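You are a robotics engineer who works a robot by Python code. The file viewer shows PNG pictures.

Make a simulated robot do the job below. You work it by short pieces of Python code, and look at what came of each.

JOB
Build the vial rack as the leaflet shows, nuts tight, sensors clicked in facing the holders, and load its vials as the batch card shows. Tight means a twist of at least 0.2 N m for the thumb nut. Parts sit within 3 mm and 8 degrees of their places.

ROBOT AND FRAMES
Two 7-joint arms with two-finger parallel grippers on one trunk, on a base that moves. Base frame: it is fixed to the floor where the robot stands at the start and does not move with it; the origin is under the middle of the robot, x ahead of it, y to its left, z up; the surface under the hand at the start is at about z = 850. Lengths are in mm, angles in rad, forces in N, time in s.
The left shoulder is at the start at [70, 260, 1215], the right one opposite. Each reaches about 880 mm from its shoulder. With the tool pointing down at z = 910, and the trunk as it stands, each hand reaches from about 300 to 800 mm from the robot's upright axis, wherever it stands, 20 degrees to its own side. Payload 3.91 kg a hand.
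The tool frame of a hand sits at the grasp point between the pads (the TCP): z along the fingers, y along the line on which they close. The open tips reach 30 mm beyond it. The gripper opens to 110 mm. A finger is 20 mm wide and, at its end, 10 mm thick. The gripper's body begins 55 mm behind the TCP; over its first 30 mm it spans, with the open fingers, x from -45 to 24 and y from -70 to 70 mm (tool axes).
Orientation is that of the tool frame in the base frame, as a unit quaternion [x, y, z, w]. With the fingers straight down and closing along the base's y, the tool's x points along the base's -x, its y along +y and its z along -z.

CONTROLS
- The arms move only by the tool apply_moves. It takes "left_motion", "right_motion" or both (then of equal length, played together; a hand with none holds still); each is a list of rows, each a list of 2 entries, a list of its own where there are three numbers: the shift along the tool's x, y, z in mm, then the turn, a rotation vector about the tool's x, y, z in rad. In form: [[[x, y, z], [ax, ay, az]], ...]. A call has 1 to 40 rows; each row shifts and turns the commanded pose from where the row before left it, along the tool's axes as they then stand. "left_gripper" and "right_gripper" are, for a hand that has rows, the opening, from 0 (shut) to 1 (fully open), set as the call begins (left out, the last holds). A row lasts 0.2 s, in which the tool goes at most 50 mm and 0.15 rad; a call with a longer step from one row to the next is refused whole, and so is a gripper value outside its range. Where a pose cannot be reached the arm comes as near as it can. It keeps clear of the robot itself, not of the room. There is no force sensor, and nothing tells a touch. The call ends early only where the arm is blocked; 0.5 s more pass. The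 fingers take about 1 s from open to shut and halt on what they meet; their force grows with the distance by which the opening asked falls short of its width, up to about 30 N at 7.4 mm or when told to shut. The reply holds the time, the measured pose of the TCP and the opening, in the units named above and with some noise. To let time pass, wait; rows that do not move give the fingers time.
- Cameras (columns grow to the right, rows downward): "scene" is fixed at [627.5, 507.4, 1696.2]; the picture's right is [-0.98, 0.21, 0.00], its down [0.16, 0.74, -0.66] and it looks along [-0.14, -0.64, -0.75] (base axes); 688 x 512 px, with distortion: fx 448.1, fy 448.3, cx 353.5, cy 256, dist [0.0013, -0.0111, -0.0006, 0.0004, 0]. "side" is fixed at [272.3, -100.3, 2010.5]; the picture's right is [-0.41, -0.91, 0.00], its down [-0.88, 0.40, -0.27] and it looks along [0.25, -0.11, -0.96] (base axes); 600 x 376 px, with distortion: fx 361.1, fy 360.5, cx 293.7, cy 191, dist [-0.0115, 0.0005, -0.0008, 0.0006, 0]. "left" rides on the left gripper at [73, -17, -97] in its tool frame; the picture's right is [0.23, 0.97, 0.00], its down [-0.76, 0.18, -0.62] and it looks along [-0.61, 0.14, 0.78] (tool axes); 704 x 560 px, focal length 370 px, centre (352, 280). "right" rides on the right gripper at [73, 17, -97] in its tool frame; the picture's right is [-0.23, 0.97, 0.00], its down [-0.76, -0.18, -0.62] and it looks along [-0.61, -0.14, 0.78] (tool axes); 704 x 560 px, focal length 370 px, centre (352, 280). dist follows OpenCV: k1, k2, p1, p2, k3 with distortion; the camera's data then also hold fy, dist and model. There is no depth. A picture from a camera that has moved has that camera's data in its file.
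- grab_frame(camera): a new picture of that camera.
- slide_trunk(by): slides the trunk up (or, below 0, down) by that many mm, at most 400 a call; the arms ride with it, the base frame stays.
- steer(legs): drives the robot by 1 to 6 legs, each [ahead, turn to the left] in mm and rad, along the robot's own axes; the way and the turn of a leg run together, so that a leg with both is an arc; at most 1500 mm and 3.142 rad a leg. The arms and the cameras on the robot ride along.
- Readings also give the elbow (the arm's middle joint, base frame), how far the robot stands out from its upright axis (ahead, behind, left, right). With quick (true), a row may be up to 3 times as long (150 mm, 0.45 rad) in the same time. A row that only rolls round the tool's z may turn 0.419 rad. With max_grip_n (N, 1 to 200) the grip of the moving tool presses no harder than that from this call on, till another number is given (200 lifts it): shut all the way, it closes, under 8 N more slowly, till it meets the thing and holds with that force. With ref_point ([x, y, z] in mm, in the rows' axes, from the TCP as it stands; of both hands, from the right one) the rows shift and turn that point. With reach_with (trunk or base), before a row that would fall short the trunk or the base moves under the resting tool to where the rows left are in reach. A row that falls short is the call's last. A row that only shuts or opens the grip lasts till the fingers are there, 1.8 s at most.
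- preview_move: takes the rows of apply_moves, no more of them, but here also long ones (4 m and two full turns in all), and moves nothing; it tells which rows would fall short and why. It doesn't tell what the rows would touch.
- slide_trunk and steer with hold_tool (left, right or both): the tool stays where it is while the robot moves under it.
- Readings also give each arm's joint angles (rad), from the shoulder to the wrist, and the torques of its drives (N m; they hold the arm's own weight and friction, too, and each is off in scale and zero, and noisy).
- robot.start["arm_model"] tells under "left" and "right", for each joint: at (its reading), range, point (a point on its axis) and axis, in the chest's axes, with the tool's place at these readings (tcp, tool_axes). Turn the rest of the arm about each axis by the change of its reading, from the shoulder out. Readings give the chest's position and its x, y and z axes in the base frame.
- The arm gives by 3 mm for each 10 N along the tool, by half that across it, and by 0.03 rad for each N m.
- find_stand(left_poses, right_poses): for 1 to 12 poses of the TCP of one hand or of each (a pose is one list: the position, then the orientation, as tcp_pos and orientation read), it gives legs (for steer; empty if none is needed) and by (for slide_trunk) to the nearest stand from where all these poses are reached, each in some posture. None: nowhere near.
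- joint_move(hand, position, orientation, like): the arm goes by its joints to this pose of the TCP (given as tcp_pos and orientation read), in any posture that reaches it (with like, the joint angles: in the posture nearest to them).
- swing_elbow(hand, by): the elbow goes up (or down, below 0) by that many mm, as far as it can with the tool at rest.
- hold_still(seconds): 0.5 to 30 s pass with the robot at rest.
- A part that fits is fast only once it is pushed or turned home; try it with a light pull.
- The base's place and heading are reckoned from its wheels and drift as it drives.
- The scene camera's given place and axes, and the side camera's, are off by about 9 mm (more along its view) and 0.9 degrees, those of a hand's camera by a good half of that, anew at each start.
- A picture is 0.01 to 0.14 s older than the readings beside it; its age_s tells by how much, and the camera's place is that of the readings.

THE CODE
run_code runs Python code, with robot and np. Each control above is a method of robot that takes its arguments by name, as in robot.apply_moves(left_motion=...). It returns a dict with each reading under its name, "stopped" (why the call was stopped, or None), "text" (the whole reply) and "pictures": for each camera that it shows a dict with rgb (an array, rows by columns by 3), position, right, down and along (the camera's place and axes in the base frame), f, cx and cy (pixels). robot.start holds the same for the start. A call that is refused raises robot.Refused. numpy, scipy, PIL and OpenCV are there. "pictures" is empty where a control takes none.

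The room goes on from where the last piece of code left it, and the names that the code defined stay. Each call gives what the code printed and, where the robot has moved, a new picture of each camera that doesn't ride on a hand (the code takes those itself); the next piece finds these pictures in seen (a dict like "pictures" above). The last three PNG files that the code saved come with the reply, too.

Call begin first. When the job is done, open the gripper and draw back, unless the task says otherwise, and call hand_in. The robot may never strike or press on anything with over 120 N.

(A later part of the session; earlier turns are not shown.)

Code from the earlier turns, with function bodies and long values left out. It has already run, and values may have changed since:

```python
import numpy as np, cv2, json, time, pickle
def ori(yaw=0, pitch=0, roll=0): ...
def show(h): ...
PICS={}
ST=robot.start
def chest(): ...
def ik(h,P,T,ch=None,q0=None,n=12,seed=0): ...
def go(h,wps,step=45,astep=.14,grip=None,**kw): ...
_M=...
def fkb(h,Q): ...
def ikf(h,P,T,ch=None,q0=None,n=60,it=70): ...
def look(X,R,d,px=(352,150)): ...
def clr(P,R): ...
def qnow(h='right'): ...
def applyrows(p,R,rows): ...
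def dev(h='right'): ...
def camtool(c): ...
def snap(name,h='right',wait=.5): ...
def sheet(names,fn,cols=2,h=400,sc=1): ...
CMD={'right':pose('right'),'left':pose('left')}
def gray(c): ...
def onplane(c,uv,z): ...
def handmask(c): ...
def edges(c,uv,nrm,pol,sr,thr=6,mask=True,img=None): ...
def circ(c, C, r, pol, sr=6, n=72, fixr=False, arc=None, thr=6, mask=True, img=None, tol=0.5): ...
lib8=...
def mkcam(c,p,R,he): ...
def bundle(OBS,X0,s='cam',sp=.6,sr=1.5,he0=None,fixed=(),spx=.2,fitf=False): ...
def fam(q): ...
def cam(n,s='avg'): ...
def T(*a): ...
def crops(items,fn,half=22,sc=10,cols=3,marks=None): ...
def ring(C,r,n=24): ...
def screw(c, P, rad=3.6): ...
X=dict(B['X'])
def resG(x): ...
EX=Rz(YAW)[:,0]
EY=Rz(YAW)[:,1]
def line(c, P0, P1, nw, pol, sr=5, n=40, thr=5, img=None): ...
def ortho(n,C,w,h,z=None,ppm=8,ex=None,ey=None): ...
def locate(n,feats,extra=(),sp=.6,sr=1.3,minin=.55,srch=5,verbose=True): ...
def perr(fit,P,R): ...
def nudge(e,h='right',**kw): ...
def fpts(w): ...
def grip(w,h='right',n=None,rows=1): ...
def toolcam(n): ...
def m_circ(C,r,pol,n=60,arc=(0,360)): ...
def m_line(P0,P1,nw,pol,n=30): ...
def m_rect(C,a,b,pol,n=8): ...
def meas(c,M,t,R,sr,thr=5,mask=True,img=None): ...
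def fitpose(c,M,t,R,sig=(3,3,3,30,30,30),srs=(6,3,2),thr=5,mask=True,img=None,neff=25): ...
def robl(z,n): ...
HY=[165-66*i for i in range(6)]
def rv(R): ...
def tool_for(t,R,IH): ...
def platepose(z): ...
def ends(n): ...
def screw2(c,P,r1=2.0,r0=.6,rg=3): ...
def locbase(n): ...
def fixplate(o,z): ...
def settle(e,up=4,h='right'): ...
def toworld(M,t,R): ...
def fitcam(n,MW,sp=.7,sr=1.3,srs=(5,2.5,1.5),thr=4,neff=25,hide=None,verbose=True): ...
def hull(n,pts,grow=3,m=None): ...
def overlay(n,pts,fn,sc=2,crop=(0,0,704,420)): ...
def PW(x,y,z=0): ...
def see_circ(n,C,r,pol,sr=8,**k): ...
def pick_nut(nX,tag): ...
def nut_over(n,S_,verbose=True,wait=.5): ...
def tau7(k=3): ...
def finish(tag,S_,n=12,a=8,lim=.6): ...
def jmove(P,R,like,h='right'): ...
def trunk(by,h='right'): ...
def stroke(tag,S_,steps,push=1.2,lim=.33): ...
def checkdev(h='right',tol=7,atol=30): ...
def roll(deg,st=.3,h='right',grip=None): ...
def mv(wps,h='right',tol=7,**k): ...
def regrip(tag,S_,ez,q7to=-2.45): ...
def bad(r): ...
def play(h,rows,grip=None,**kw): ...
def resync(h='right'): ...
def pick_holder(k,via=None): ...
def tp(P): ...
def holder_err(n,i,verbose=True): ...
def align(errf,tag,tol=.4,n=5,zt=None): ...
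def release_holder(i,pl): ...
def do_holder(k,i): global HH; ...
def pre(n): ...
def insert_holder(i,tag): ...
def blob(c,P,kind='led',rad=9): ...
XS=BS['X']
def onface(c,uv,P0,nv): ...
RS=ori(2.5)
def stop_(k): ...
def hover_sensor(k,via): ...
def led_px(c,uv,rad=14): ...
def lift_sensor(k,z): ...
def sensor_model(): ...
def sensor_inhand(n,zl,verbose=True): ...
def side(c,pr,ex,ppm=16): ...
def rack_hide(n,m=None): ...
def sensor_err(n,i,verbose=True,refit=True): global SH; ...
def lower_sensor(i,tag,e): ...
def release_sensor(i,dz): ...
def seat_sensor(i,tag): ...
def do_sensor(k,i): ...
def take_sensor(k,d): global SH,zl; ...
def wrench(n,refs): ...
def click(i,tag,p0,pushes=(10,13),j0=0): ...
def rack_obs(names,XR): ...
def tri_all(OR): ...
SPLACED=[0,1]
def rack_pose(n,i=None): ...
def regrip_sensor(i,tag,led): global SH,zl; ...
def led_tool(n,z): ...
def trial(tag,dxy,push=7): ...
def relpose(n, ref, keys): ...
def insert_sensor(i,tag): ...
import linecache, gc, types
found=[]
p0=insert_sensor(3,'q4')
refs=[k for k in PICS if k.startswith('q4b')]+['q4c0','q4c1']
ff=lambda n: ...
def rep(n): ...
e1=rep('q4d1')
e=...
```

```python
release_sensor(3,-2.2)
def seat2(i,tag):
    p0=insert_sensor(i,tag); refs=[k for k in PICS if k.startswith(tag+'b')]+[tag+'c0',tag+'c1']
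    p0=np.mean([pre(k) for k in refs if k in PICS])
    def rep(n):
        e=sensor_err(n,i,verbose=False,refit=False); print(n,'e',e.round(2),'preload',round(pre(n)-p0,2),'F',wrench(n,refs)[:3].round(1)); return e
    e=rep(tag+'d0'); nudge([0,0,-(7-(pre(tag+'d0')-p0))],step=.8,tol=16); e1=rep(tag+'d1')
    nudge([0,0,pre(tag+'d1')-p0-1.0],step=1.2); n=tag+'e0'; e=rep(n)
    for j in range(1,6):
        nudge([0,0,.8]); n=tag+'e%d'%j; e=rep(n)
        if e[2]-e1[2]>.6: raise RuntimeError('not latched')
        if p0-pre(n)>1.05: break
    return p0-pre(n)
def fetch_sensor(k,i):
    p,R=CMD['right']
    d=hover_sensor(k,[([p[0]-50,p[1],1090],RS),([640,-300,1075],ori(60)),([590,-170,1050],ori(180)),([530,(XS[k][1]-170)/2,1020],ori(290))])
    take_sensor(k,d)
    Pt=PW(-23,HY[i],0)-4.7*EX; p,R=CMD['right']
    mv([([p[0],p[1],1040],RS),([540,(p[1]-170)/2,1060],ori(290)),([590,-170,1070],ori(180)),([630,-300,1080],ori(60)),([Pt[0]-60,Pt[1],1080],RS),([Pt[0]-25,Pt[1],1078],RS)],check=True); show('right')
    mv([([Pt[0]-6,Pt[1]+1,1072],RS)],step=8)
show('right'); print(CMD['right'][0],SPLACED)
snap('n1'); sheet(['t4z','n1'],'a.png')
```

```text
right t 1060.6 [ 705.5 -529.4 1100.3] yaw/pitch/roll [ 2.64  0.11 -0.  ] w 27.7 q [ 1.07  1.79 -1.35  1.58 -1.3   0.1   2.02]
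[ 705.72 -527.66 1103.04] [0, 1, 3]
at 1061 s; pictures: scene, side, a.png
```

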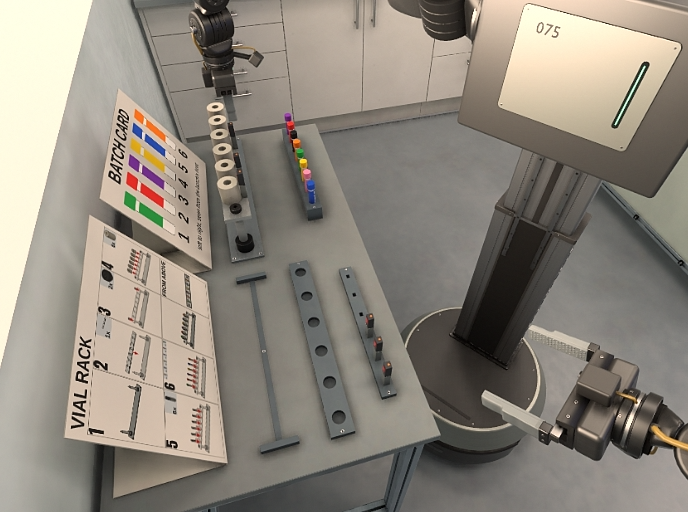

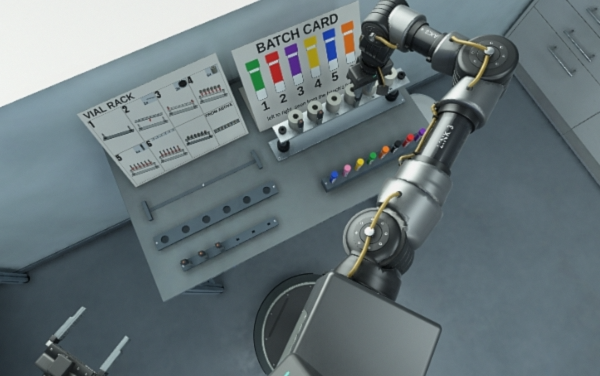

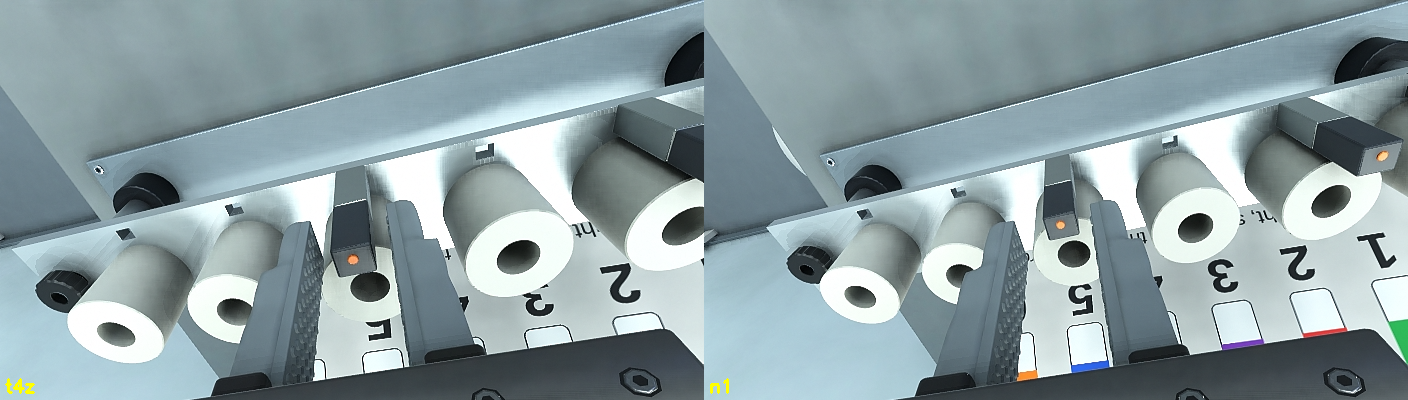

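```python
fetch_sensor('L3',2)
pull=seat2(2,'q3'); print('pull',pull)
sheet(['L3d','q3d1'],'a.png')
```

```text
L3 hover off [0.45 1.1 ] [ 0.53 -2.92 -2.2  -1.96 -2.04 -1.64] [ 1.46  0.33 -2.04  1.9  -1.12 -0.26 -2.54]
led in tool [-1.71 -0.5   1.83] [-0.12 -1.81 -2.63 -1.96 -2.04 -1.64]
w 14.3 [-1.63 -0.15  1.71] [-0.12 -1.61 -2.93 -1.96 -2.04 -1.64]
L3d top [-3.34 -0.32  2.48] tip [-2.81 -0.29 83.48] {'n': 69, 'inl': 58, 'rms': 0.19, 'x': array([ 0.08, -0.19, -0.02, -0.29,  6.59, -0.07])}
right t 1092.6 [ 684.4 -466.  1076.4] yaw/pitch/roll [ 2.41  0.11 -0.  ] w 14.3 q [ 1.49  1.75 -1.72  1.78 -1.34 -0.04  2.24]
q3a e [-5.81  0.13  8.66] tip [-4.26 -0.29] led [-1.55 -0.17] tilt [-0.  5. -4.] true-cmd [ 0.5  -0.55 -1.6 ] tau [6.58 1.99 7.19 0.45]
q3b0 e [-1.6  -0.74  2.71] tip [-4.26 -0.29] led [-1.52 -0.14] tilt [-0.  5. -4.] true-cmd [-0.2  -1.27 -2.39] tau [6.87 2.14 7.17 0.43]
q3b1 e [-0.31  0.3   2.75] tip [-4.26 -0.29] led [-1.51 -0.13] tilt [-0.  5. -4.] true-cmd [-0.38 -0.89 -1.64] tau [6.35 2.27 7.05 0.46]
q3c0 e [0.46 0.28 0.9 ] tip [-4.26 -0.29] led [-1.5  -0.13] tilt [-0.  6. -5.] true-cmd [ 0.44 -0.9  -1.99] tau [6.11 1.55 7.   0.2 ]
q3c1 e [ 0.73  0.53 -0.39] tip [-4.26 -0.29] led [-1.53 -0.16] tilt [-0.  5. -4.] true-cmd [ 0.67 -0.68 -1.78] tau [6.61 2.45 7.18 0.44]
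q3c2 e [ 0.02  0.23 -1.82] tip [-4.26 -0.29] led [-1.53 -0.13] tilt [-2.  4. -5.] true-cmd [ 0.33 -0.49 -1.71] tau [6.41 2.03 7.1  0.65]
q3c3 e [ 0.15  0.12 -3.34] tip [-4.26 -0.29] led [-1.51 -0.16] tilt [-0.  5. -4.] true-cmd [ 0.52 -0.77 -1.73] tau [6.74 2.14 7.14 0.47]
q3c4 e [ 0.48 -0.03 -6.39] tip [-4.26 -0.29] led [-1.52 -0.11] tilt [-1.  5. -5.] true-cmd [ 0.83 -0.85 -2.28] tau [6.76 2.36 7.09 0.36]
q3c5 e [ 0.1  -0.21 -8.76] tip [-4.26 -0.29] led [-1.51 -0.15] tilt [-0.  6. -4.] true-cmd [ 0.51 -1.08 -2.15] tau [6.61 2.4  7.01 0.4 ]
q3c6 e [ 0.12 -0.2  -9.31] tip [-4.26 -0.29] led [-1.52 -0.13] tilt [-1.  5. -4.] true-cmd [ 0.48 -1.03 -0.2 ] tau [5.76 2.   5.55 0.74]
q3d0 e [ 0.12 -0.2  -9.32] preload 1.74 F [ 1.6 -0.6  5.5]
q3d1 e [ 0.11 -0.12 -9.24] preload 7.07 F [ 2.7 -2.4 17.4]
q3e0 e [ 0.08 -0.13 -9.17] preload 1.08 F [ 1.1 -0.1  2.9]
q3e1 e [ 0.07 -0.12 -9.17] preload 0.28 F [ 1.2 -0.4  3.1]
q3e2 e [ 0.06 -0.11 -9.15] preload -0.51 F [ 2.9 -0.3  0.7]
q3e3 e [ 0.08 -0.11 -9.16] preload -1.31 F [ 3.2 -0.3 -1. ]
pull 1.3147894303798466
at 1113 s; pictures: scene, side, a.png
```

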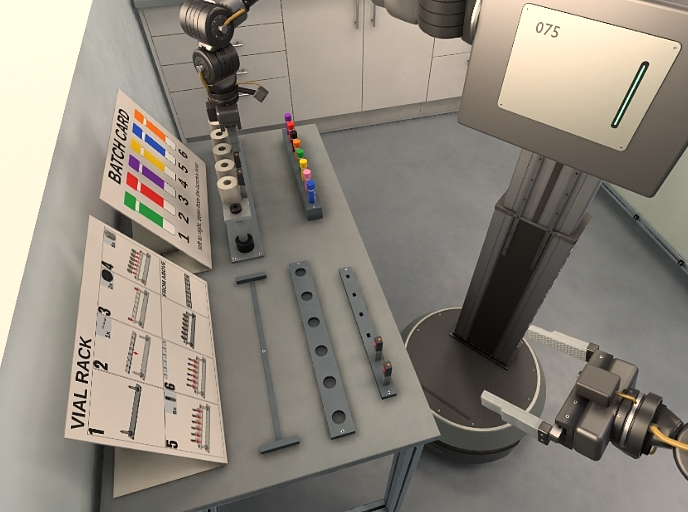

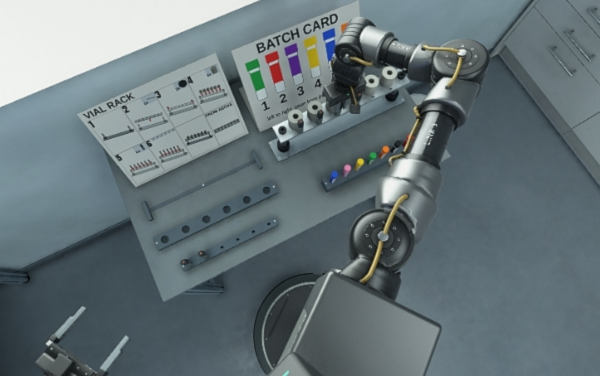

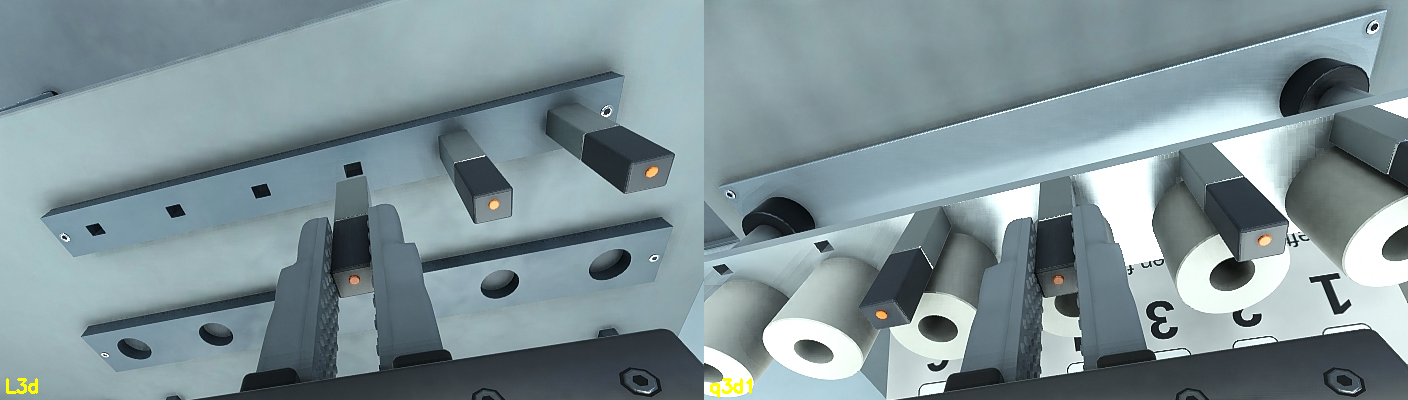

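```python
def more(i,tag,dz,j):
    refs=[k for k in PICS if k.startswith(tag+'b')]+[tag+'c0',tag+'c1']; p0=np.mean([pre(k) for k in refs])
    nudge([0,0,dz]); n=tag+'f%d'%j; e=sensor_err(n,i,verbose=False,refit=False)
    F=[wrench(n,refs)[2]]
    for k in range(3): snap('tmp',wait=.5); F.append(wrench('tmp',refs)[2])
    print(n,'e',e.round(2),'preload',round(pre(n)-p0,2),'F',np.round(F,1)); return p0-pre(n)
pull=more(2,'q3',.7,0)
```

```text
q3f0 e [ 0.09 -0.12 -9.22] preload -2.07 F [-4.2 -4.  -4.2 -4. ]
at 1115 s; pictures: scene, side
```

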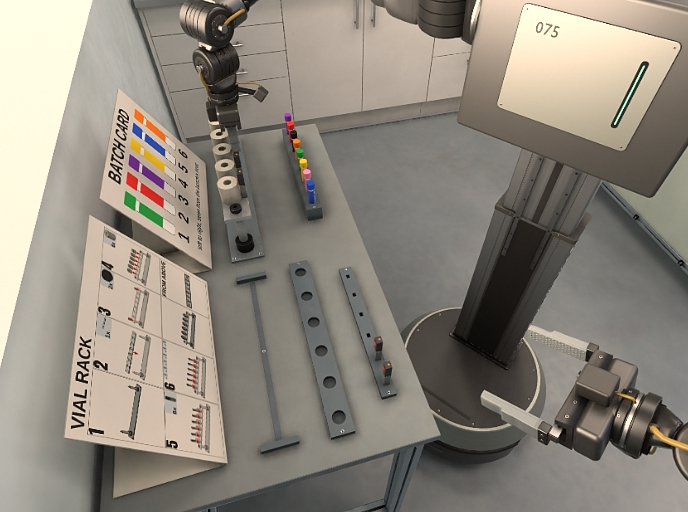

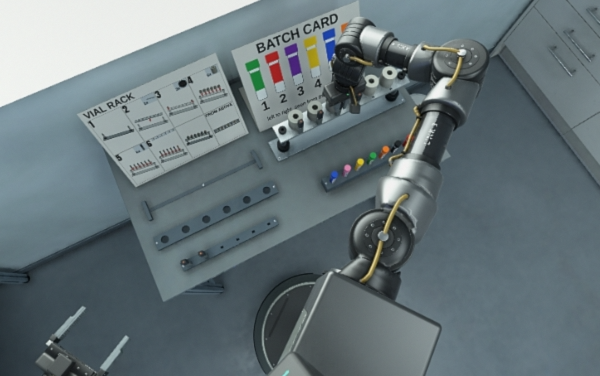

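```python
release_sensor(2,-2.5)
fetch_sensor('L2',4)
pull=seat2(4,'q5'); print('pull',pull)
sheet(['L2d','q5d1'],'a.png')
```

```text
L2 hover off [-1.61  0.4 ] [ 0.16  0.05 -2.7  -1.96 -2.04  2.36] [ 1.5   0.2  -2.06  1.73 -1.08 -0.14 -2.56]
led in tool [-1.95 -0.16  1.57] [ 1.17 -0.55 -3.32 -1.96 -2.04  2.36]
w 14.2 [-1.93 -0.08  1.49] [ 1.17 -0.35 -3.52 -1.96 -2.04  2.36]
L2d top [-3.63 -0.37  2.29] tip [-3.24 -0.48 83.28] {'n': 75, 'inl': 62, 'rms': 0.24, 'x': array([ 0.09, -0.32, -0.01,  1.44,  4.82, -0.1 ])}
right t 1147.1 [ 691.6 -597.  1074.7] yaw/pitch/roll [ 2.41 -0.   -0.11] w 14.2 q [ 1.27  1.84 -1.63  1.42 -1.24  0.13  1.81]
q5a e [-5.45 -1.65  7.92] tip [-4.69 -0.48] led [-1.87 -0.09] tilt [-2.  7. -4.] true-cmd [ 0.69 -2.11 -2.55] tau [ 3.6   7.36  6.46 -0.56]
q5b0 e [0.41 1.07 3.8 ] tip [-4.69 -0.48] led [-1.87 -0.07] tilt [-2.  6. -4.] true-cmd [ 1.91 -1.08 -2.26] tau [ 3.65  7.    6.18 -0.82]
q5b1 e [-0.19 -0.11  1.96] tip [-4.69 -0.48] led [-1.87 -0.08] tilt [-2.  6. -4.] true-cmd [ 1.68 -1.26 -2.3 ] tau [ 3.8   7.32  6.42 -0.59]
q5c0 e [-0.39  0.2  -0.18] tip [-4.69 -0.48] led [-1.87 -0.07] tilt [-3.  6. -4.] true-cmd [ 1.48 -0.93 -2.94] tau [ 3.49  7.28  6.35 -0.66]
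q5c1 e [-0.19 -0.1  -1.71] tip [-4.69 -0.48] led [-1.84 -0.05] tilt [-3.  7. -4.] true-cmd [ 1.69 -1.18 -2.97] tau [ 3.53  7.31  6.42 -0.54]
q5c2 e [-0.23 -0.19 -1.82] tip [-4.69 -0.48] led [-1.84 -0.06] tilt [-4.  1. -4.] true-cmd [ 1.22 -1.17 -1.61] tau [ 3.09  7.06  5.12 -0.3 ]
q5c3 e [-0.17 -0.23 -4.27] tip [-4.69 -0.48] led [-1.87 -0.06] tilt [-3.  5. -4.] true-cmd [ 1.59 -1.35 -2.54] tau [ 3.5   7.82  6.33 -0.82]
q5c4 e [-0.21 -0.2  -6.52] tip [-4.69 -0.48] led [-1.85 -0.07] tilt [-3.  3. -3.] true-cmd [ 1.34 -1.27 -2.3 ] tau [ 3.48  7.8   5.58 -0.26]
q5c5 e [ 0.14 -0.49 -9.19] tip [-4.69 -0.48] led [-1.87 -0.08] tilt [-4.  3. -5.] true-cmd [ 1.69 -1.53 -2.47] tau [3.37 6.55 5.6  0.24]
q5c6 e [ 0.12 -0.49 -9.13] tip [-4.69 -0.48] led [-1.85 -0.09] tilt [-3.  1. -5.] true-cmd [ 1.57 -1.58  0.09] tau [2.62 5.64 4.35 1.08]
q5d0 e [ 0.13 -0.51 -9.14] preload 2.7 F [ 3.  -2.4  5.7]
q5d1 e [ 0.1  -0.5  -9.09] preload 7.04 F [ 4.7 -4.1 15.8]
q5e0 e [ 0.12 -0.54 -9.19] preload 0.91 F [ 3.3 -3.2  3.5]
q5e1 e [ 0.11 -0.53 -9.18] preload 0.12 F [ 2.2 -1.8  1.8]
q5e2 e [ 0.14 -0.54 -9.21] preload -0.7 F [ 2.1 -1.5 -1.2]
q5e3 e [ 0.12 -0.55 -9.23] preload -1.52 F [ 1.3 -1.7 -4.3]
pull 1.5203395606451977
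at 1168 s; pictures: scene, side, a.png
```

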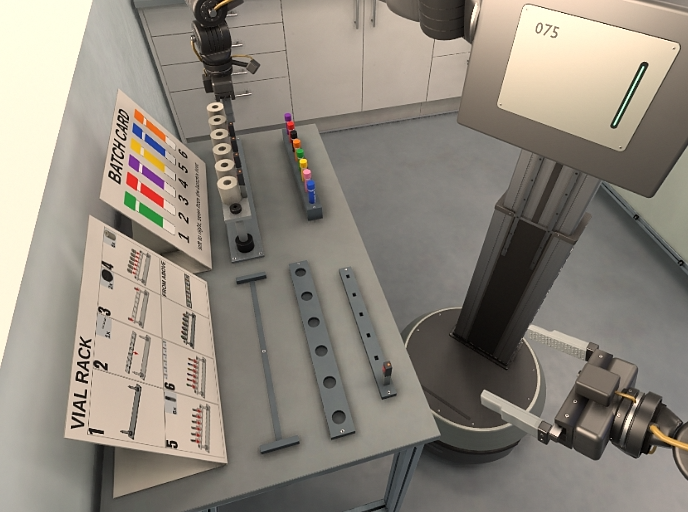

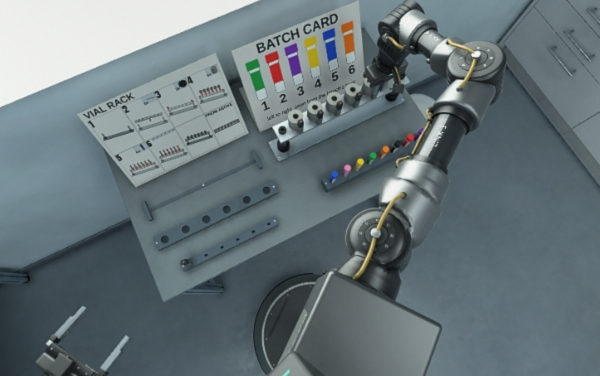

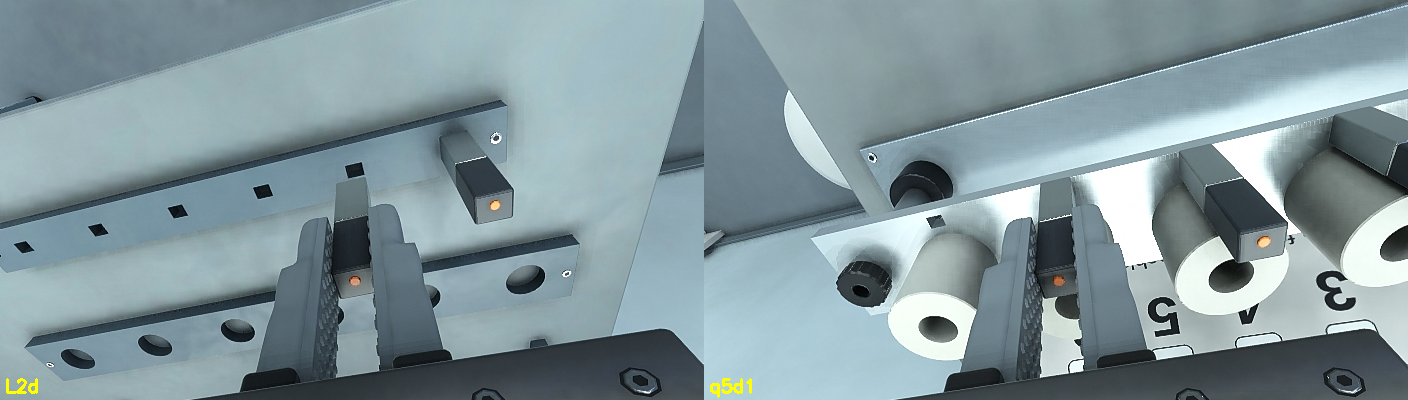

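```python
release_sensor(4,-2.0)
fetch_sensor('L1',5)
pull=seat2(5,'q6'); print('pull',pull)
sheet(['L1d','q6d1'],'a.png')
```

```text
L1 hover off [-1.7  -0.16] [ 0.6   0.12 -1.   -3.91 -4.09  0.36] [ 1.5   0.07 -2.08  1.51 -1.06 -0.04 -2.61]
led in tool [-0.97 -0.28  0.68] [ 2.    0.88 -2.63 -3.95 -2.09  0.36]
led in tool [-3.35 -0.1   2.  ] [ 2.24 -1.73 -1.43 -3.95 -2.09  0.36]
led in tool [-3.37 -0.11  2.05] [ 1.25 -1.69 -1.43 -3.95 -2.09  0.36]
w 14.4 [-1.47 -0.14  0.98] [ 0.66 -0.54 -3.93 -3.95 -2.09  0.36]
L1d top [-3.18 -0.37  1.76] tip [-2.64 -0.27 82.76] {'n': 74, 'inl': 58, 'rms': 0.22, 'x': array([ 0.1 , -0.24, -0.02, -1.25,  6.7 , -0.08])}
right t 1203.6 [ 694.4 -661.7 1076.4] yaw/pitch/roll [ 2.29 -0.23  0.12] w 14.4 q [ 1.18  1.81 -1.65  1.15 -1.19  0.27  1.59]
q6a e [-5.38 -0.49  9.17] tip [-4.09 -0.26] led [-1.43 -0.12] tilt [ 2. 11. -5.] true-cmd [ 1.55 -1.32 -1.84] tau [ 2.67  9.67  5.11 -1.48]
q6b0 e [-0.88  0.29  2.73] tip [-4.09 -0.26] led [-1.45 -0.13] tilt [ 2. 10. -5.] true-cmd [ 1.4  -0.97 -2.61] tau [ 2.83 10.19  5.22 -1.6 ]
q6b1 e [ 0.54 -0.27  1.71] tip [-4.09 -0.26] led [-1.42 -0.14] tilt [ 2. 10. -5.] true-cmd [ 2.01 -1.27 -2.9 ] tau [ 3.55 10.65  4.99 -1.74]
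q6b2 e [-0.51  0.35  3.43] tip [-4.09 -0.26] led [-1.44 -0.14] tilt [ 1. 11. -5.] true-cmd [ 1.53 -0.85 -1.46] tau [ 2.94  9.8   5.13 -1.86]
q6b3 e [-0.2   0.14  1.3 ] tip [-4.09 -0.26] led [-1.42 -0.13] tilt [ 2. 11. -5.] true-cmd [ 1.38 -0.76 -2.16] tau [ 3.26 10.73  5.05 -1.69]
q6c0 e [ 0.2  -0.19 -0.36] tip [-4.09 -0.26] led [-1.42 -0.12] tilt [ 2. 11. -5.] true-cmd [ 1.77 -1.1  -2.33] tau [ 3.17 10.91  4.95 -1.6 ]
q6c1 e [-0.07  0.22 -0.51] tip [-4.09 -0.26] led [-1.42 -0.13] tilt [ 3. 10. -5.] true-cmd [ 1.46 -0.79 -0.98] tau [ 3.22 10.88  4.84 -1.69]
q6c2 e [ 0.22 -0.43 -3.82] tip [-4.09 -0.26] led [-1.46 -0.15] tilt [ 2.  9. -5.] true-cmd [ 1.69 -1.37 -2.79] tau [ 2.91 10.26  4.81 -2.06]
q6c3 e [ 0.21 -0.37 -5.96] tip [-4.09 -0.26] led [-1.45 -0.15] tilt [ 2. 11. -5.] true-cmd [ 1.8  -1.3  -2.43] tau [ 3.5  10.76  4.76 -1.75]
q6c4 e [-0.18 -0.1  -7.89] tip [-4.09 -0.26] led [-1.44 -0.15] tilt [ 1.  8. -5.] true-cmd [ 1.19 -1.   -1.86] tau [ 3.52 10.89  4.28 -1.7 ]
q6c5 e [ 0.03 -0.1  -9.21] tip [-4.09 -0.26] led [-1.43 -0.17] tilt [-1.  6. -6.] true-cmd [ 1.26 -0.83 -0.69] tau [ 3.3   8.14  4.88 -1.24]
q6d0 e [ 0.03 -0.15 -9.24] preload 1.35 F [-2.   1.7  5.8]
q6d1 e [-0.01 -0.05 -9.11] preload 7.12 F [ 1.5 -0.1 15.9]
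q6e0 e [ 0.01 -0.12 -9.2 ] preload 0.92 F [-1.   0.9  3.1]
q6e1 e [-0.04 -0.08 -9.11] preload 0.21 F [-0.4  0.3  1.8]
q6e2 e [-0.02 -0.08 -9.14] preload -0.62 F [-1.   0.7 -1.3]
q6e3 e [-0.03 -0.09 -9.14] preload -1.42 F [-3.5  0.9 -5.5]
pull 1.4219197992374575
at 1226 s; pictures: scene, side, a.png
```

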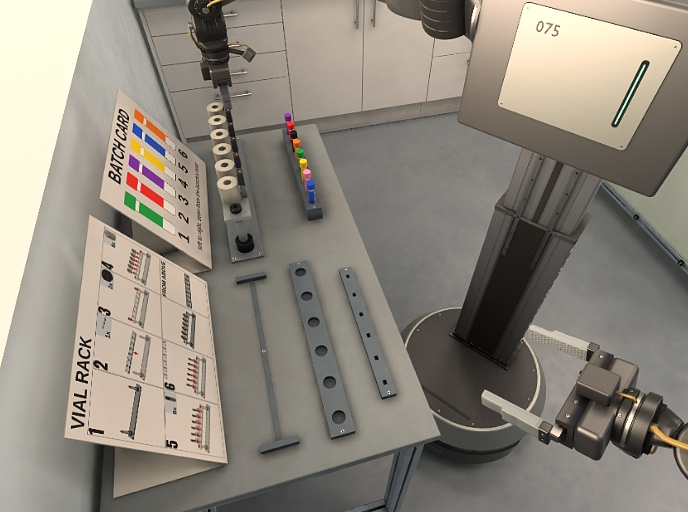

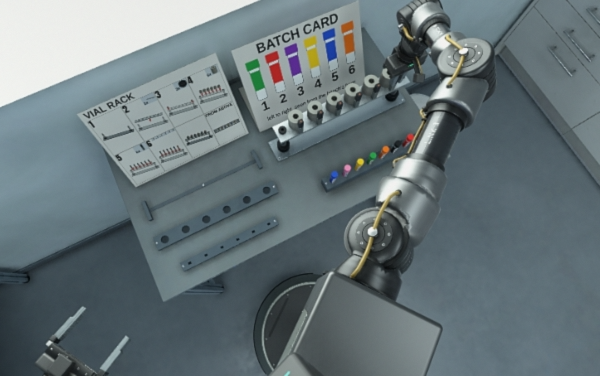

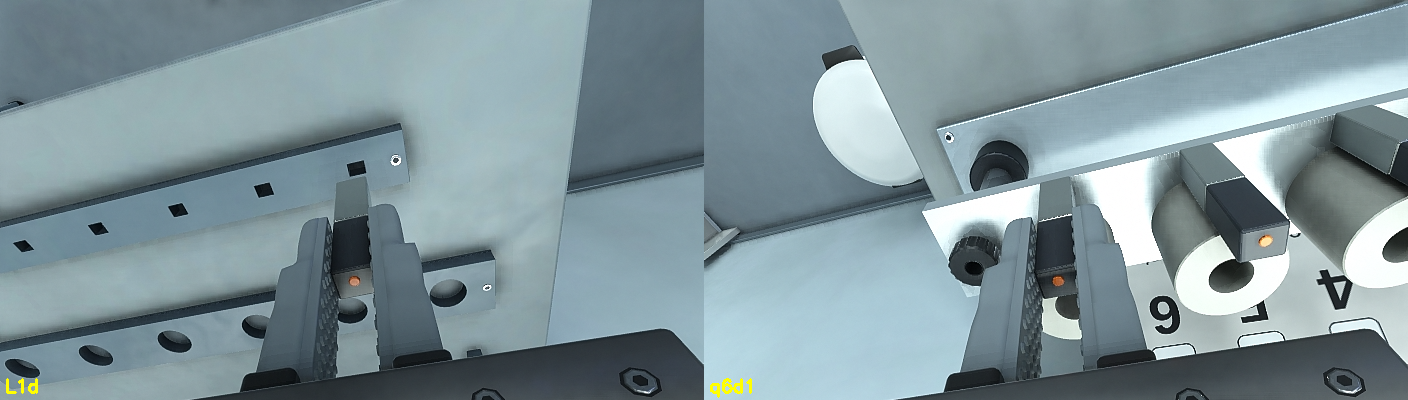

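```python
release_sensor(5,-1.9); show('right')
import re
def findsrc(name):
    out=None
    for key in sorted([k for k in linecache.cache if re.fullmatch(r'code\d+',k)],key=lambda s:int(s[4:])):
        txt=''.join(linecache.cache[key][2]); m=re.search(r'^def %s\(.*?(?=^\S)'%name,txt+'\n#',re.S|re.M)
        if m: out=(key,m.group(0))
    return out
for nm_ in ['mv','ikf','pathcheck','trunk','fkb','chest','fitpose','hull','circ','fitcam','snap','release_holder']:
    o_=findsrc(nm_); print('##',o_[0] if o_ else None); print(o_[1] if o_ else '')
```

```text
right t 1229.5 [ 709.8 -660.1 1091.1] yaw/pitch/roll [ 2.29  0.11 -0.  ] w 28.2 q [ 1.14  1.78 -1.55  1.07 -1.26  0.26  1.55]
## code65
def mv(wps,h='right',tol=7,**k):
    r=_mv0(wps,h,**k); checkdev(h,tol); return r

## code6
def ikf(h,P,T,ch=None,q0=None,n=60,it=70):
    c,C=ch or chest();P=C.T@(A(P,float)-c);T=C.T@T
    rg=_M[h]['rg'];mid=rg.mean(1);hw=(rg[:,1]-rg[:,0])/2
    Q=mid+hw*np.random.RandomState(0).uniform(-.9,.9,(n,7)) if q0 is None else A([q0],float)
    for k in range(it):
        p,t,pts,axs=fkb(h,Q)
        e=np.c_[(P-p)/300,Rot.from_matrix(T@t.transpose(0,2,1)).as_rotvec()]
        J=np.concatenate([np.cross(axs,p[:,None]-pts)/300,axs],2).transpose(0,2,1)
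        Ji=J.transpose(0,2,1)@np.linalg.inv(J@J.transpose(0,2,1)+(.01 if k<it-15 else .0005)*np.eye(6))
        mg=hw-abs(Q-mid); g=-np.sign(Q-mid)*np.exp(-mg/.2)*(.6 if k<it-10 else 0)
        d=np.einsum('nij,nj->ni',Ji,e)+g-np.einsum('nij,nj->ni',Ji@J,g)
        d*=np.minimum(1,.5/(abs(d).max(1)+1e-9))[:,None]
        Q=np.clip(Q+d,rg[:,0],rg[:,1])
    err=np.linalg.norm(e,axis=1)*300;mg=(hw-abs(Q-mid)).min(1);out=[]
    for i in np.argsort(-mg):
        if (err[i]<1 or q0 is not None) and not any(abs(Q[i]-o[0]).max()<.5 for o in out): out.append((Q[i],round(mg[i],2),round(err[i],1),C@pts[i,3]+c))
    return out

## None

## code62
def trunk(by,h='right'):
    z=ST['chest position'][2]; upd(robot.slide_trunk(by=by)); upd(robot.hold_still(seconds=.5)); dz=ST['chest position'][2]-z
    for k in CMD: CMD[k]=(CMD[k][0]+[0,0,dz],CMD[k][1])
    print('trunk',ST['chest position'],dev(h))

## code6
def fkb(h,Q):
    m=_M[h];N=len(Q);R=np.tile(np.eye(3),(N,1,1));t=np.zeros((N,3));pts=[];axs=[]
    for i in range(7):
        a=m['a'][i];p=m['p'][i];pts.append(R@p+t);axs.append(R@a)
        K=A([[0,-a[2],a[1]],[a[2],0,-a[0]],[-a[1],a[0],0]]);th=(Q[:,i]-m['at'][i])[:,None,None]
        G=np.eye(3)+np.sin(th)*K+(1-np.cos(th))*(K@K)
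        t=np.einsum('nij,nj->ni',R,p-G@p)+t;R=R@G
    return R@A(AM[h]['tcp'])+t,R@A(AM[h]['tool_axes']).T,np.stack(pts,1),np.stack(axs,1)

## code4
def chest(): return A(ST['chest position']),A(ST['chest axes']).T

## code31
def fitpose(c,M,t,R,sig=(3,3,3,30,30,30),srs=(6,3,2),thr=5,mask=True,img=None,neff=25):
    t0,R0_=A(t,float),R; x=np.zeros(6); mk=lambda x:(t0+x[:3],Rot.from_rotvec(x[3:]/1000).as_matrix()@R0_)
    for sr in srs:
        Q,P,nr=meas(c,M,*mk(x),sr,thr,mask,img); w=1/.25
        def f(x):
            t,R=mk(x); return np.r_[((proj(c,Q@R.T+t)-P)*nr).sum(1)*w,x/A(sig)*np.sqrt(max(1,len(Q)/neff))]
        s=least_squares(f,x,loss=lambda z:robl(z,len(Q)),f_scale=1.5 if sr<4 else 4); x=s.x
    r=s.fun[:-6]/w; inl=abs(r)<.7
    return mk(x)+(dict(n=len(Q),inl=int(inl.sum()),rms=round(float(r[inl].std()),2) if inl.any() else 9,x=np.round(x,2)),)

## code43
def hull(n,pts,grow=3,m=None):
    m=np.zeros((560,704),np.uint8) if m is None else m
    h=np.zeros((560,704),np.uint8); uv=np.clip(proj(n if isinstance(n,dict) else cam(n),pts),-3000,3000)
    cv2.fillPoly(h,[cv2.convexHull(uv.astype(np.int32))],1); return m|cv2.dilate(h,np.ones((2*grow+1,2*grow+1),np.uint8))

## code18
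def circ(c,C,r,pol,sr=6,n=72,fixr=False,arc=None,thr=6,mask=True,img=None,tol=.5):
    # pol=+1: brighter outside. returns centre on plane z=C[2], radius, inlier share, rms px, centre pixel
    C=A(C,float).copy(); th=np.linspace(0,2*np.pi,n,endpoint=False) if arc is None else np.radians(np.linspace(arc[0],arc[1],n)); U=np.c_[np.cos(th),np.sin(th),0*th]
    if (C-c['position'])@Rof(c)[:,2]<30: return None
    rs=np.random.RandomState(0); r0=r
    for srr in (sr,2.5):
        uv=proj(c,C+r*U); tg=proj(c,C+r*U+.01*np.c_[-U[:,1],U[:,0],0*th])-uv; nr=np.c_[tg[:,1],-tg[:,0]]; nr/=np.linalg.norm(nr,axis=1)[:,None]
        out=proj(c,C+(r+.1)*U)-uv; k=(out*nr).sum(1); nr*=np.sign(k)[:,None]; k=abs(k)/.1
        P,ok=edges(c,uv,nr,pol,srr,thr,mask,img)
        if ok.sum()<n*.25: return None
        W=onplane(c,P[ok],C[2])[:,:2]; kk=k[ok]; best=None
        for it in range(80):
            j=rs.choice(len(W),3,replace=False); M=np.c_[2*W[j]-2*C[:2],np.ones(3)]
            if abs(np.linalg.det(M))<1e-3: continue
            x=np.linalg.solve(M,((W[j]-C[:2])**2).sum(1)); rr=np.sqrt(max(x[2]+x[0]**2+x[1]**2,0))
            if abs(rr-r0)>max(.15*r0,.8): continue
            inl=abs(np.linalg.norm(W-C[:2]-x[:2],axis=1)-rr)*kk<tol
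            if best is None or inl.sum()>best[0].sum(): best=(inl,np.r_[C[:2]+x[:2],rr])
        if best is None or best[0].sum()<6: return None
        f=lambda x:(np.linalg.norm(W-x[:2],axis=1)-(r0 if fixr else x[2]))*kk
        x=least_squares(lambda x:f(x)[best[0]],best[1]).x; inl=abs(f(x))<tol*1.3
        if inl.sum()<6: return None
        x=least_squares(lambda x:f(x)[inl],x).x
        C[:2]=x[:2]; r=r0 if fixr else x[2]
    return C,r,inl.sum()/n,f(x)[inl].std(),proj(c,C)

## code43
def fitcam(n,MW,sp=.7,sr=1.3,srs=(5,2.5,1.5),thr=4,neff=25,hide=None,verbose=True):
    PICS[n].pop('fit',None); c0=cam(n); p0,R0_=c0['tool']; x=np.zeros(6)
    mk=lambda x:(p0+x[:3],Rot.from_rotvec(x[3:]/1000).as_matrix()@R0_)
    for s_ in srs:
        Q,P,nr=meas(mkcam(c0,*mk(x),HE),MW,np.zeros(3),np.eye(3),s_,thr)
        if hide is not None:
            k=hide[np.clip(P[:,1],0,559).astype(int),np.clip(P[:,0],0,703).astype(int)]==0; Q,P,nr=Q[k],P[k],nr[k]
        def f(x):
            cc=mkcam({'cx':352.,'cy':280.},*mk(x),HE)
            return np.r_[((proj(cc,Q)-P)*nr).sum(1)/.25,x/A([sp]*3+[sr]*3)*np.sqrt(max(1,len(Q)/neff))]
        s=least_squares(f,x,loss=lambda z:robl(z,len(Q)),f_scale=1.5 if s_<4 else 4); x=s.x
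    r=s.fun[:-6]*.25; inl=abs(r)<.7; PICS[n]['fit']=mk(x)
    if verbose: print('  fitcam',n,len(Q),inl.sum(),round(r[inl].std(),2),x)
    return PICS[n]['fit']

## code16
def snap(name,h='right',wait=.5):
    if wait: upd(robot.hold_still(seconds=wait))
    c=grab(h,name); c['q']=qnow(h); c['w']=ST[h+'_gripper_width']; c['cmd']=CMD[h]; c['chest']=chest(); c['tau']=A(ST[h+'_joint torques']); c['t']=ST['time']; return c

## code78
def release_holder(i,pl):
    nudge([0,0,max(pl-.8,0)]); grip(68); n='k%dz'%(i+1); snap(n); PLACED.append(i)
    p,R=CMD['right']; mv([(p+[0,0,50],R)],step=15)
at 1230 s; pictures: scene, side
```

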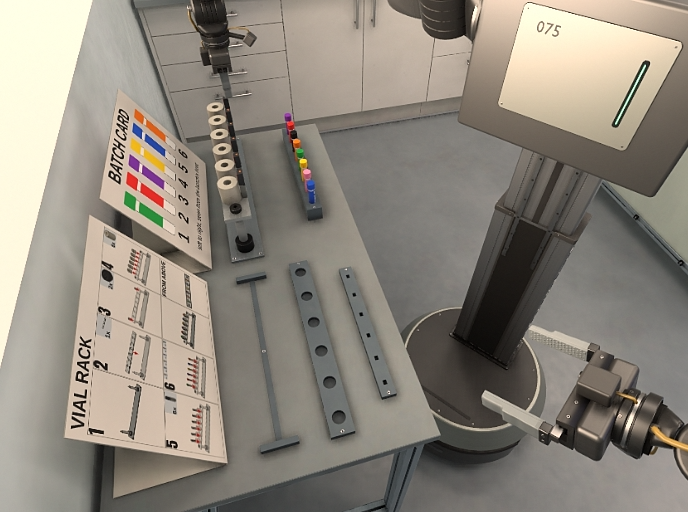

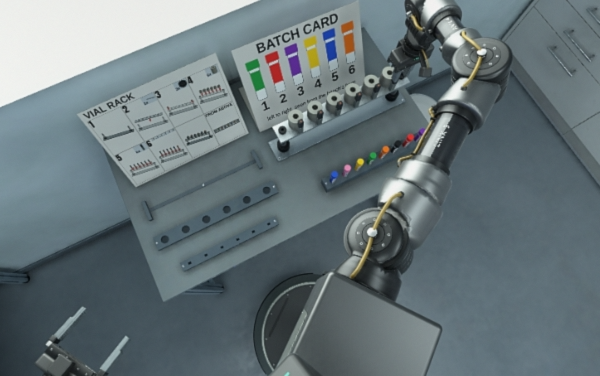

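```python
import inspect
txts={k:''.join(v[2]) for k,v in linecache.cache.items() if re.fullmatch(r'code\d+',k)}
for k_,t_ in txts.items():
    for m_ in re.finditer(r'^def (mv|plan|mkrows|rowsto|play)\(.*?(?=^\S)',t_+'\n#',re.S|re.M):
        if int(k_[4:])<66: print('##',k_); print(m_.group(0))
print(_M['right']['rg'].T, ST['chest position'])
c_,C_=chest()
for dz in (0,40):
  for i in range(6):
    row=[]
    for z in (1070,1130,1160):
        P=PW(7,HY[i],0); P[2]=z
        o=ikf('right',P,RS,ch=(c_+[0,0,dz],C_),q0=qnow())[0]; row.append((z,o[1],o[2],o[0][4].round(2),o[0][6].round(2)))
    print(dz,i,row)
for nm_ in ['blue','yellow','green','orange','red','purple']:
    row=[]
    for z in (965,1030,1130):
        o=ikf('right',[X[nm_][0],X[nm_][1],z],RS,q0=qnow())[0]; row.append((z,o[1],o[2],o[0].round(2)))
    print(nm_,row)
```

```text
(wps, h='right', step=45, astep=0.14, grip=None, check=False, **kw)
## code3
## code5
## code16
## code65
## code65
[[-1.15 -0.4  -2.57  0.03 -1.47 -2.01 -3.  ]
 [ 2.97  2.57  2.57  2.51  1.47  2.01  3.  ]] [63.4, -120.2, 1395.3]
0 0 [(1070, np.float64(0.18), np.float64(0.0), np.float64(-1.28), np.float64(2.53)), (1130, np.float64(0.04), np.float64(0.0), np.float64(-1.43), np.float64(2.55)), (1160, np.float64(0.0), np.float64(6.2), np.float64(-1.47), np.float64(2.56))]
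0 1 [(1070, np.float64(0.12), np.float64(0.0), np.float64(-1.34), np.float64(2.32)), (1130, np.float64(0.0), np.float64(37.2), np.float64(-1.47), np.float64(2.33)), (1160, np.float64(0.0), np.float64(81.3), np.float64(-1.47), np.float64(2.34))]
0 2 [(1070, np.float64(0.17), np.float64(0.0), np.float64(-1.29), np.float64(2.13)), (1130, np.float64(0.59), np.float64(0.0), np.float64(-0.86), np.float64(2.36)), (1160, np.float64(0.53), np.float64(0.0), np.float64(-0.88), np.float64(2.36))]
0 3 [(1070, np.float64(0.49), np.float64(0.0), np.float64(-0.97), np.float64(2.08)), (1130, np.float64(0.59), np.float64(0.0), np.float64(-0.8), np.float64(2.2)), (1160, np.float64(0.54), np.float64(0.0), np.float64(-0.82), np.float64(2.2))]
0 4 [(1070, np.float64(0.57), np.float64(0.0), np.float64(-0.89), np.float64(1.94)), (1130, np.float64(0.62), np.float64(0.0), np.float64(-0.75), np.float64(2.06)), (1160, np.float64(0.56), np.float64(0.0), np.float64(-0.76), np.float64(2.06))]
0 5 [(1070, np.float64(0.41), np.float64(0.0), np.float64(-1.05), np.float64(1.61)), (1130, np.float64(0.67), np.float64(0.0), np.float64(-0.69), np.float64(1.94)), (1160, np.float64(0.61), np.float64(0.0), np.float64(-0.69), np.float64(1.95))]
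40 0 [(1070, np.float64(0.28), np.float64(0.0), np.float64(-1.18), np.float64(2.5)), (1130, np.float64(0.13), np.float64(0.0), np.float64(-1.33), np.float64(2.54)), (1160, np.float64(0.06), np.float64(0.0), np.float64(-1.4), np.float64(2.55))]
40 1 [(1070, np.float64(0.26), np.float64(0.0), np.float64(-1.2), np.float64(2.31)), (1130, np.float64(0.05), np.float64(0.0), np.float64(-1.41), np.float64(2.33)), (1160, np.float64(0.0), np.float64(22.0), np.float64(-1.47), np.float64(2.33))]
40 2 [(1070, np.float64(0.28), np.float64(0.0), np.float64(-1.19), np.float64(2.12)), (1130, np.float64(0.54), np.float64(0.0), np.float64(-0.92), np.float64(2.31)), (1160, np.float64(0.61), np.float64(0.0), np.float64(-0.86), np.float64(2.35))]
40 3 [(1070, np.float64(0.35), np.float64(0.0), np.float64(-1.11), np.float64(1.96)), (1130, np.float64(0.64), np.float64(0.0), np.float64(-0.83), np.float64(2.17)), (1160, np.float64(0.61), np.float64(0.0), np.float64(-0.8), np.float64(2.2))]
40 4 [(1070, np.float64(0.4), np.float64(0.0), np.float64(-1.07), np.float64(1.77)), (1130, np.float64(0.68), np.float64(0.0), np.float64(-0.78), np.float64(2.02)), (1160, np.float64(0.64), np.float64(0.0), np.float64(-0.75), np.float64(2.06))]
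40 5 [(1070, np.float64(0.37), np.float64(0.0), np.float64(-1.1), np.float64(1.51)), (1130, np.float64(0.73), np.float64(0.0), np.float64(-0.74), np.float64(1.88)), (1160, np.float64(0.69), np.float64(0.0), np.float64(-0.69), np.float64(1.93))]
blue [(965, np.float64(0.3), np.float64(0.0), array([ 0.82,  1.59, -1.65,  2.21, -0.84, -0.45,  2.66])), (1030, np.float64(0.15), np.float64(0.0), array([ 0.59,  1.7 , -1.24,  2.36, -1.02, -0.35,  2.79])), (1130, np.float64(0.02), np.float64(0.0), array([-0.16,  2.22, -0.73,  2.49, -0.5 , -0.15,  2.83]))]
yellow [(965, np.float64(0.43), np.float64(0.0), array([ 0.69,  1.77, -1.72,  2.08, -0.57, -0.29,  2.36])), (1030, np.float64(0.31), np.float64(0.0), array([ 0.68,  1.91, -1.54,  2.21, -0.73, -0.22,  2.41])), (1130, np.float64(0.18), np.float64(0.0), array([ 0.49,  2.16, -1.21,  2.34, -0.77, -0.01,  2.5 ]))]
green [(965, np.float64(0.52), np.float64(0.0), array([ 0.63,  1.82, -1.77,  1.99, -0.45, -0.18,  2.25])), (1030, np.float64(0.4), np.float64(0.0), array([ 0.7 ,  1.98, -1.65,  2.11, -0.63, -0.13,  2.27])), (1130, np.float64(0.28), np.float64(0.0), array([ 0.6 ,  2.2 , -1.36,  2.23, -0.77,  0.06,  2.33]))]
orange [(965, np.float64(0.63), np.float64(0.0), array([ 0.57,  1.84, -1.81,  1.89, -0.34, -0.07,  2.17])), (1030, np.float64(0.51), np.float64(0.0), array([ 0.69,  2.01, -1.72,  2.  , -0.55, -0.03,  2.15])), (1130, np.float64(0.33), np.float64(0.0), array([ 0.63,  2.23, -1.46,  2.11, -0.72,  0.13,  2.18]))]
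red [(965, np.float64(0.65), np.float64(0.0), array([ 0.44,  1.83, -1.92,  1.63, -0.1 ,  0.17,  2.11])), (1030, np.float64(0.54), np.float64(0.0), array([ 0.68,  2.03, -1.87,  1.73, -0.41,  0.2 ,  1.98])), (1130, np.float64(0.33), np.float64(0.0), array([ 0.59,  2.24, -1.63,  1.83, -0.58,  0.32,  1.97]))]
purple [(965, np.float64(0.57), np.float64(0.0), array([ 0.38,  1.79, -2.  ,  1.47,  0.04,  0.3 ,  2.14])), (1030, np.float64(0.56), np.float64(0.0), array([ 0.73,  2.01, -1.96,  1.57, -0.39,  0.32,  1.91])), (1130, np.float64(0.36), np.float64(0.0), array([ 0.59,  2.21, -1.71,  1.67, -0.53,  0.43,  1.88]))]
at 1230 s; pictures: none, as the robot has not moved
```

```python
p,R=CMD['right']
mv([([640,-660,1092],RS),([565,-671,1040],RS),([555,-671,1015],RS)],check=True,grip=32/110); snap('vl0'); show('right')
mv([([549,-534,1015],RS)],check=True); snap('vl1'); show('right')
mv([([544,-420,1012],RS)],check=True); snap('vl2'); show('right')
sheet(['vl0','vl1','vl2'],'a.png',h=560)
for nm_ in ['blue','pink','yellow','green','orange','black','red','purple']: print(nm_,X[nm_])
```

```text
right t 1231.9 [ 555.8 -672.  1012.5] yaw/pitch/roll [ 2.29 -0.    0.  ] w 32.1 q [ 1.4   2.12 -2.05  1.56 -0.95  0.09  1.67]
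right t 1233.8 [ 550.7 -533.9 1013.9] yaw/pitch/roll [ 2.29 -0.    0.  ] w 32.1 q [ 1.41  2.06 -2.    2.01 -1.02 -0.16  2.1 ]
right t 1235.3 [ 546.2 -421.7 1010. ] yaw/pitch/roll [ 2.29 -0.    0.  ] w 32.1 q [ 1.39  1.82 -2.    2.25 -1.05 -0.33  2.55]
blue [ 541.76 -372.88  953.35]
pink [ 543.85 -418.92  953.58]
yellow [ 546.04 -465.    953.7 ]
green [ 547.79 -511.54  954.32]
orange [ 550.48 -556.65  954.36]
black [ 551.79 -602.58  953.38]
red [ 554.01 -648.36  955.48]
purple [ 556.76 -694.22  955.43]
at 1235 s; pictures: scene, side, a.png
```

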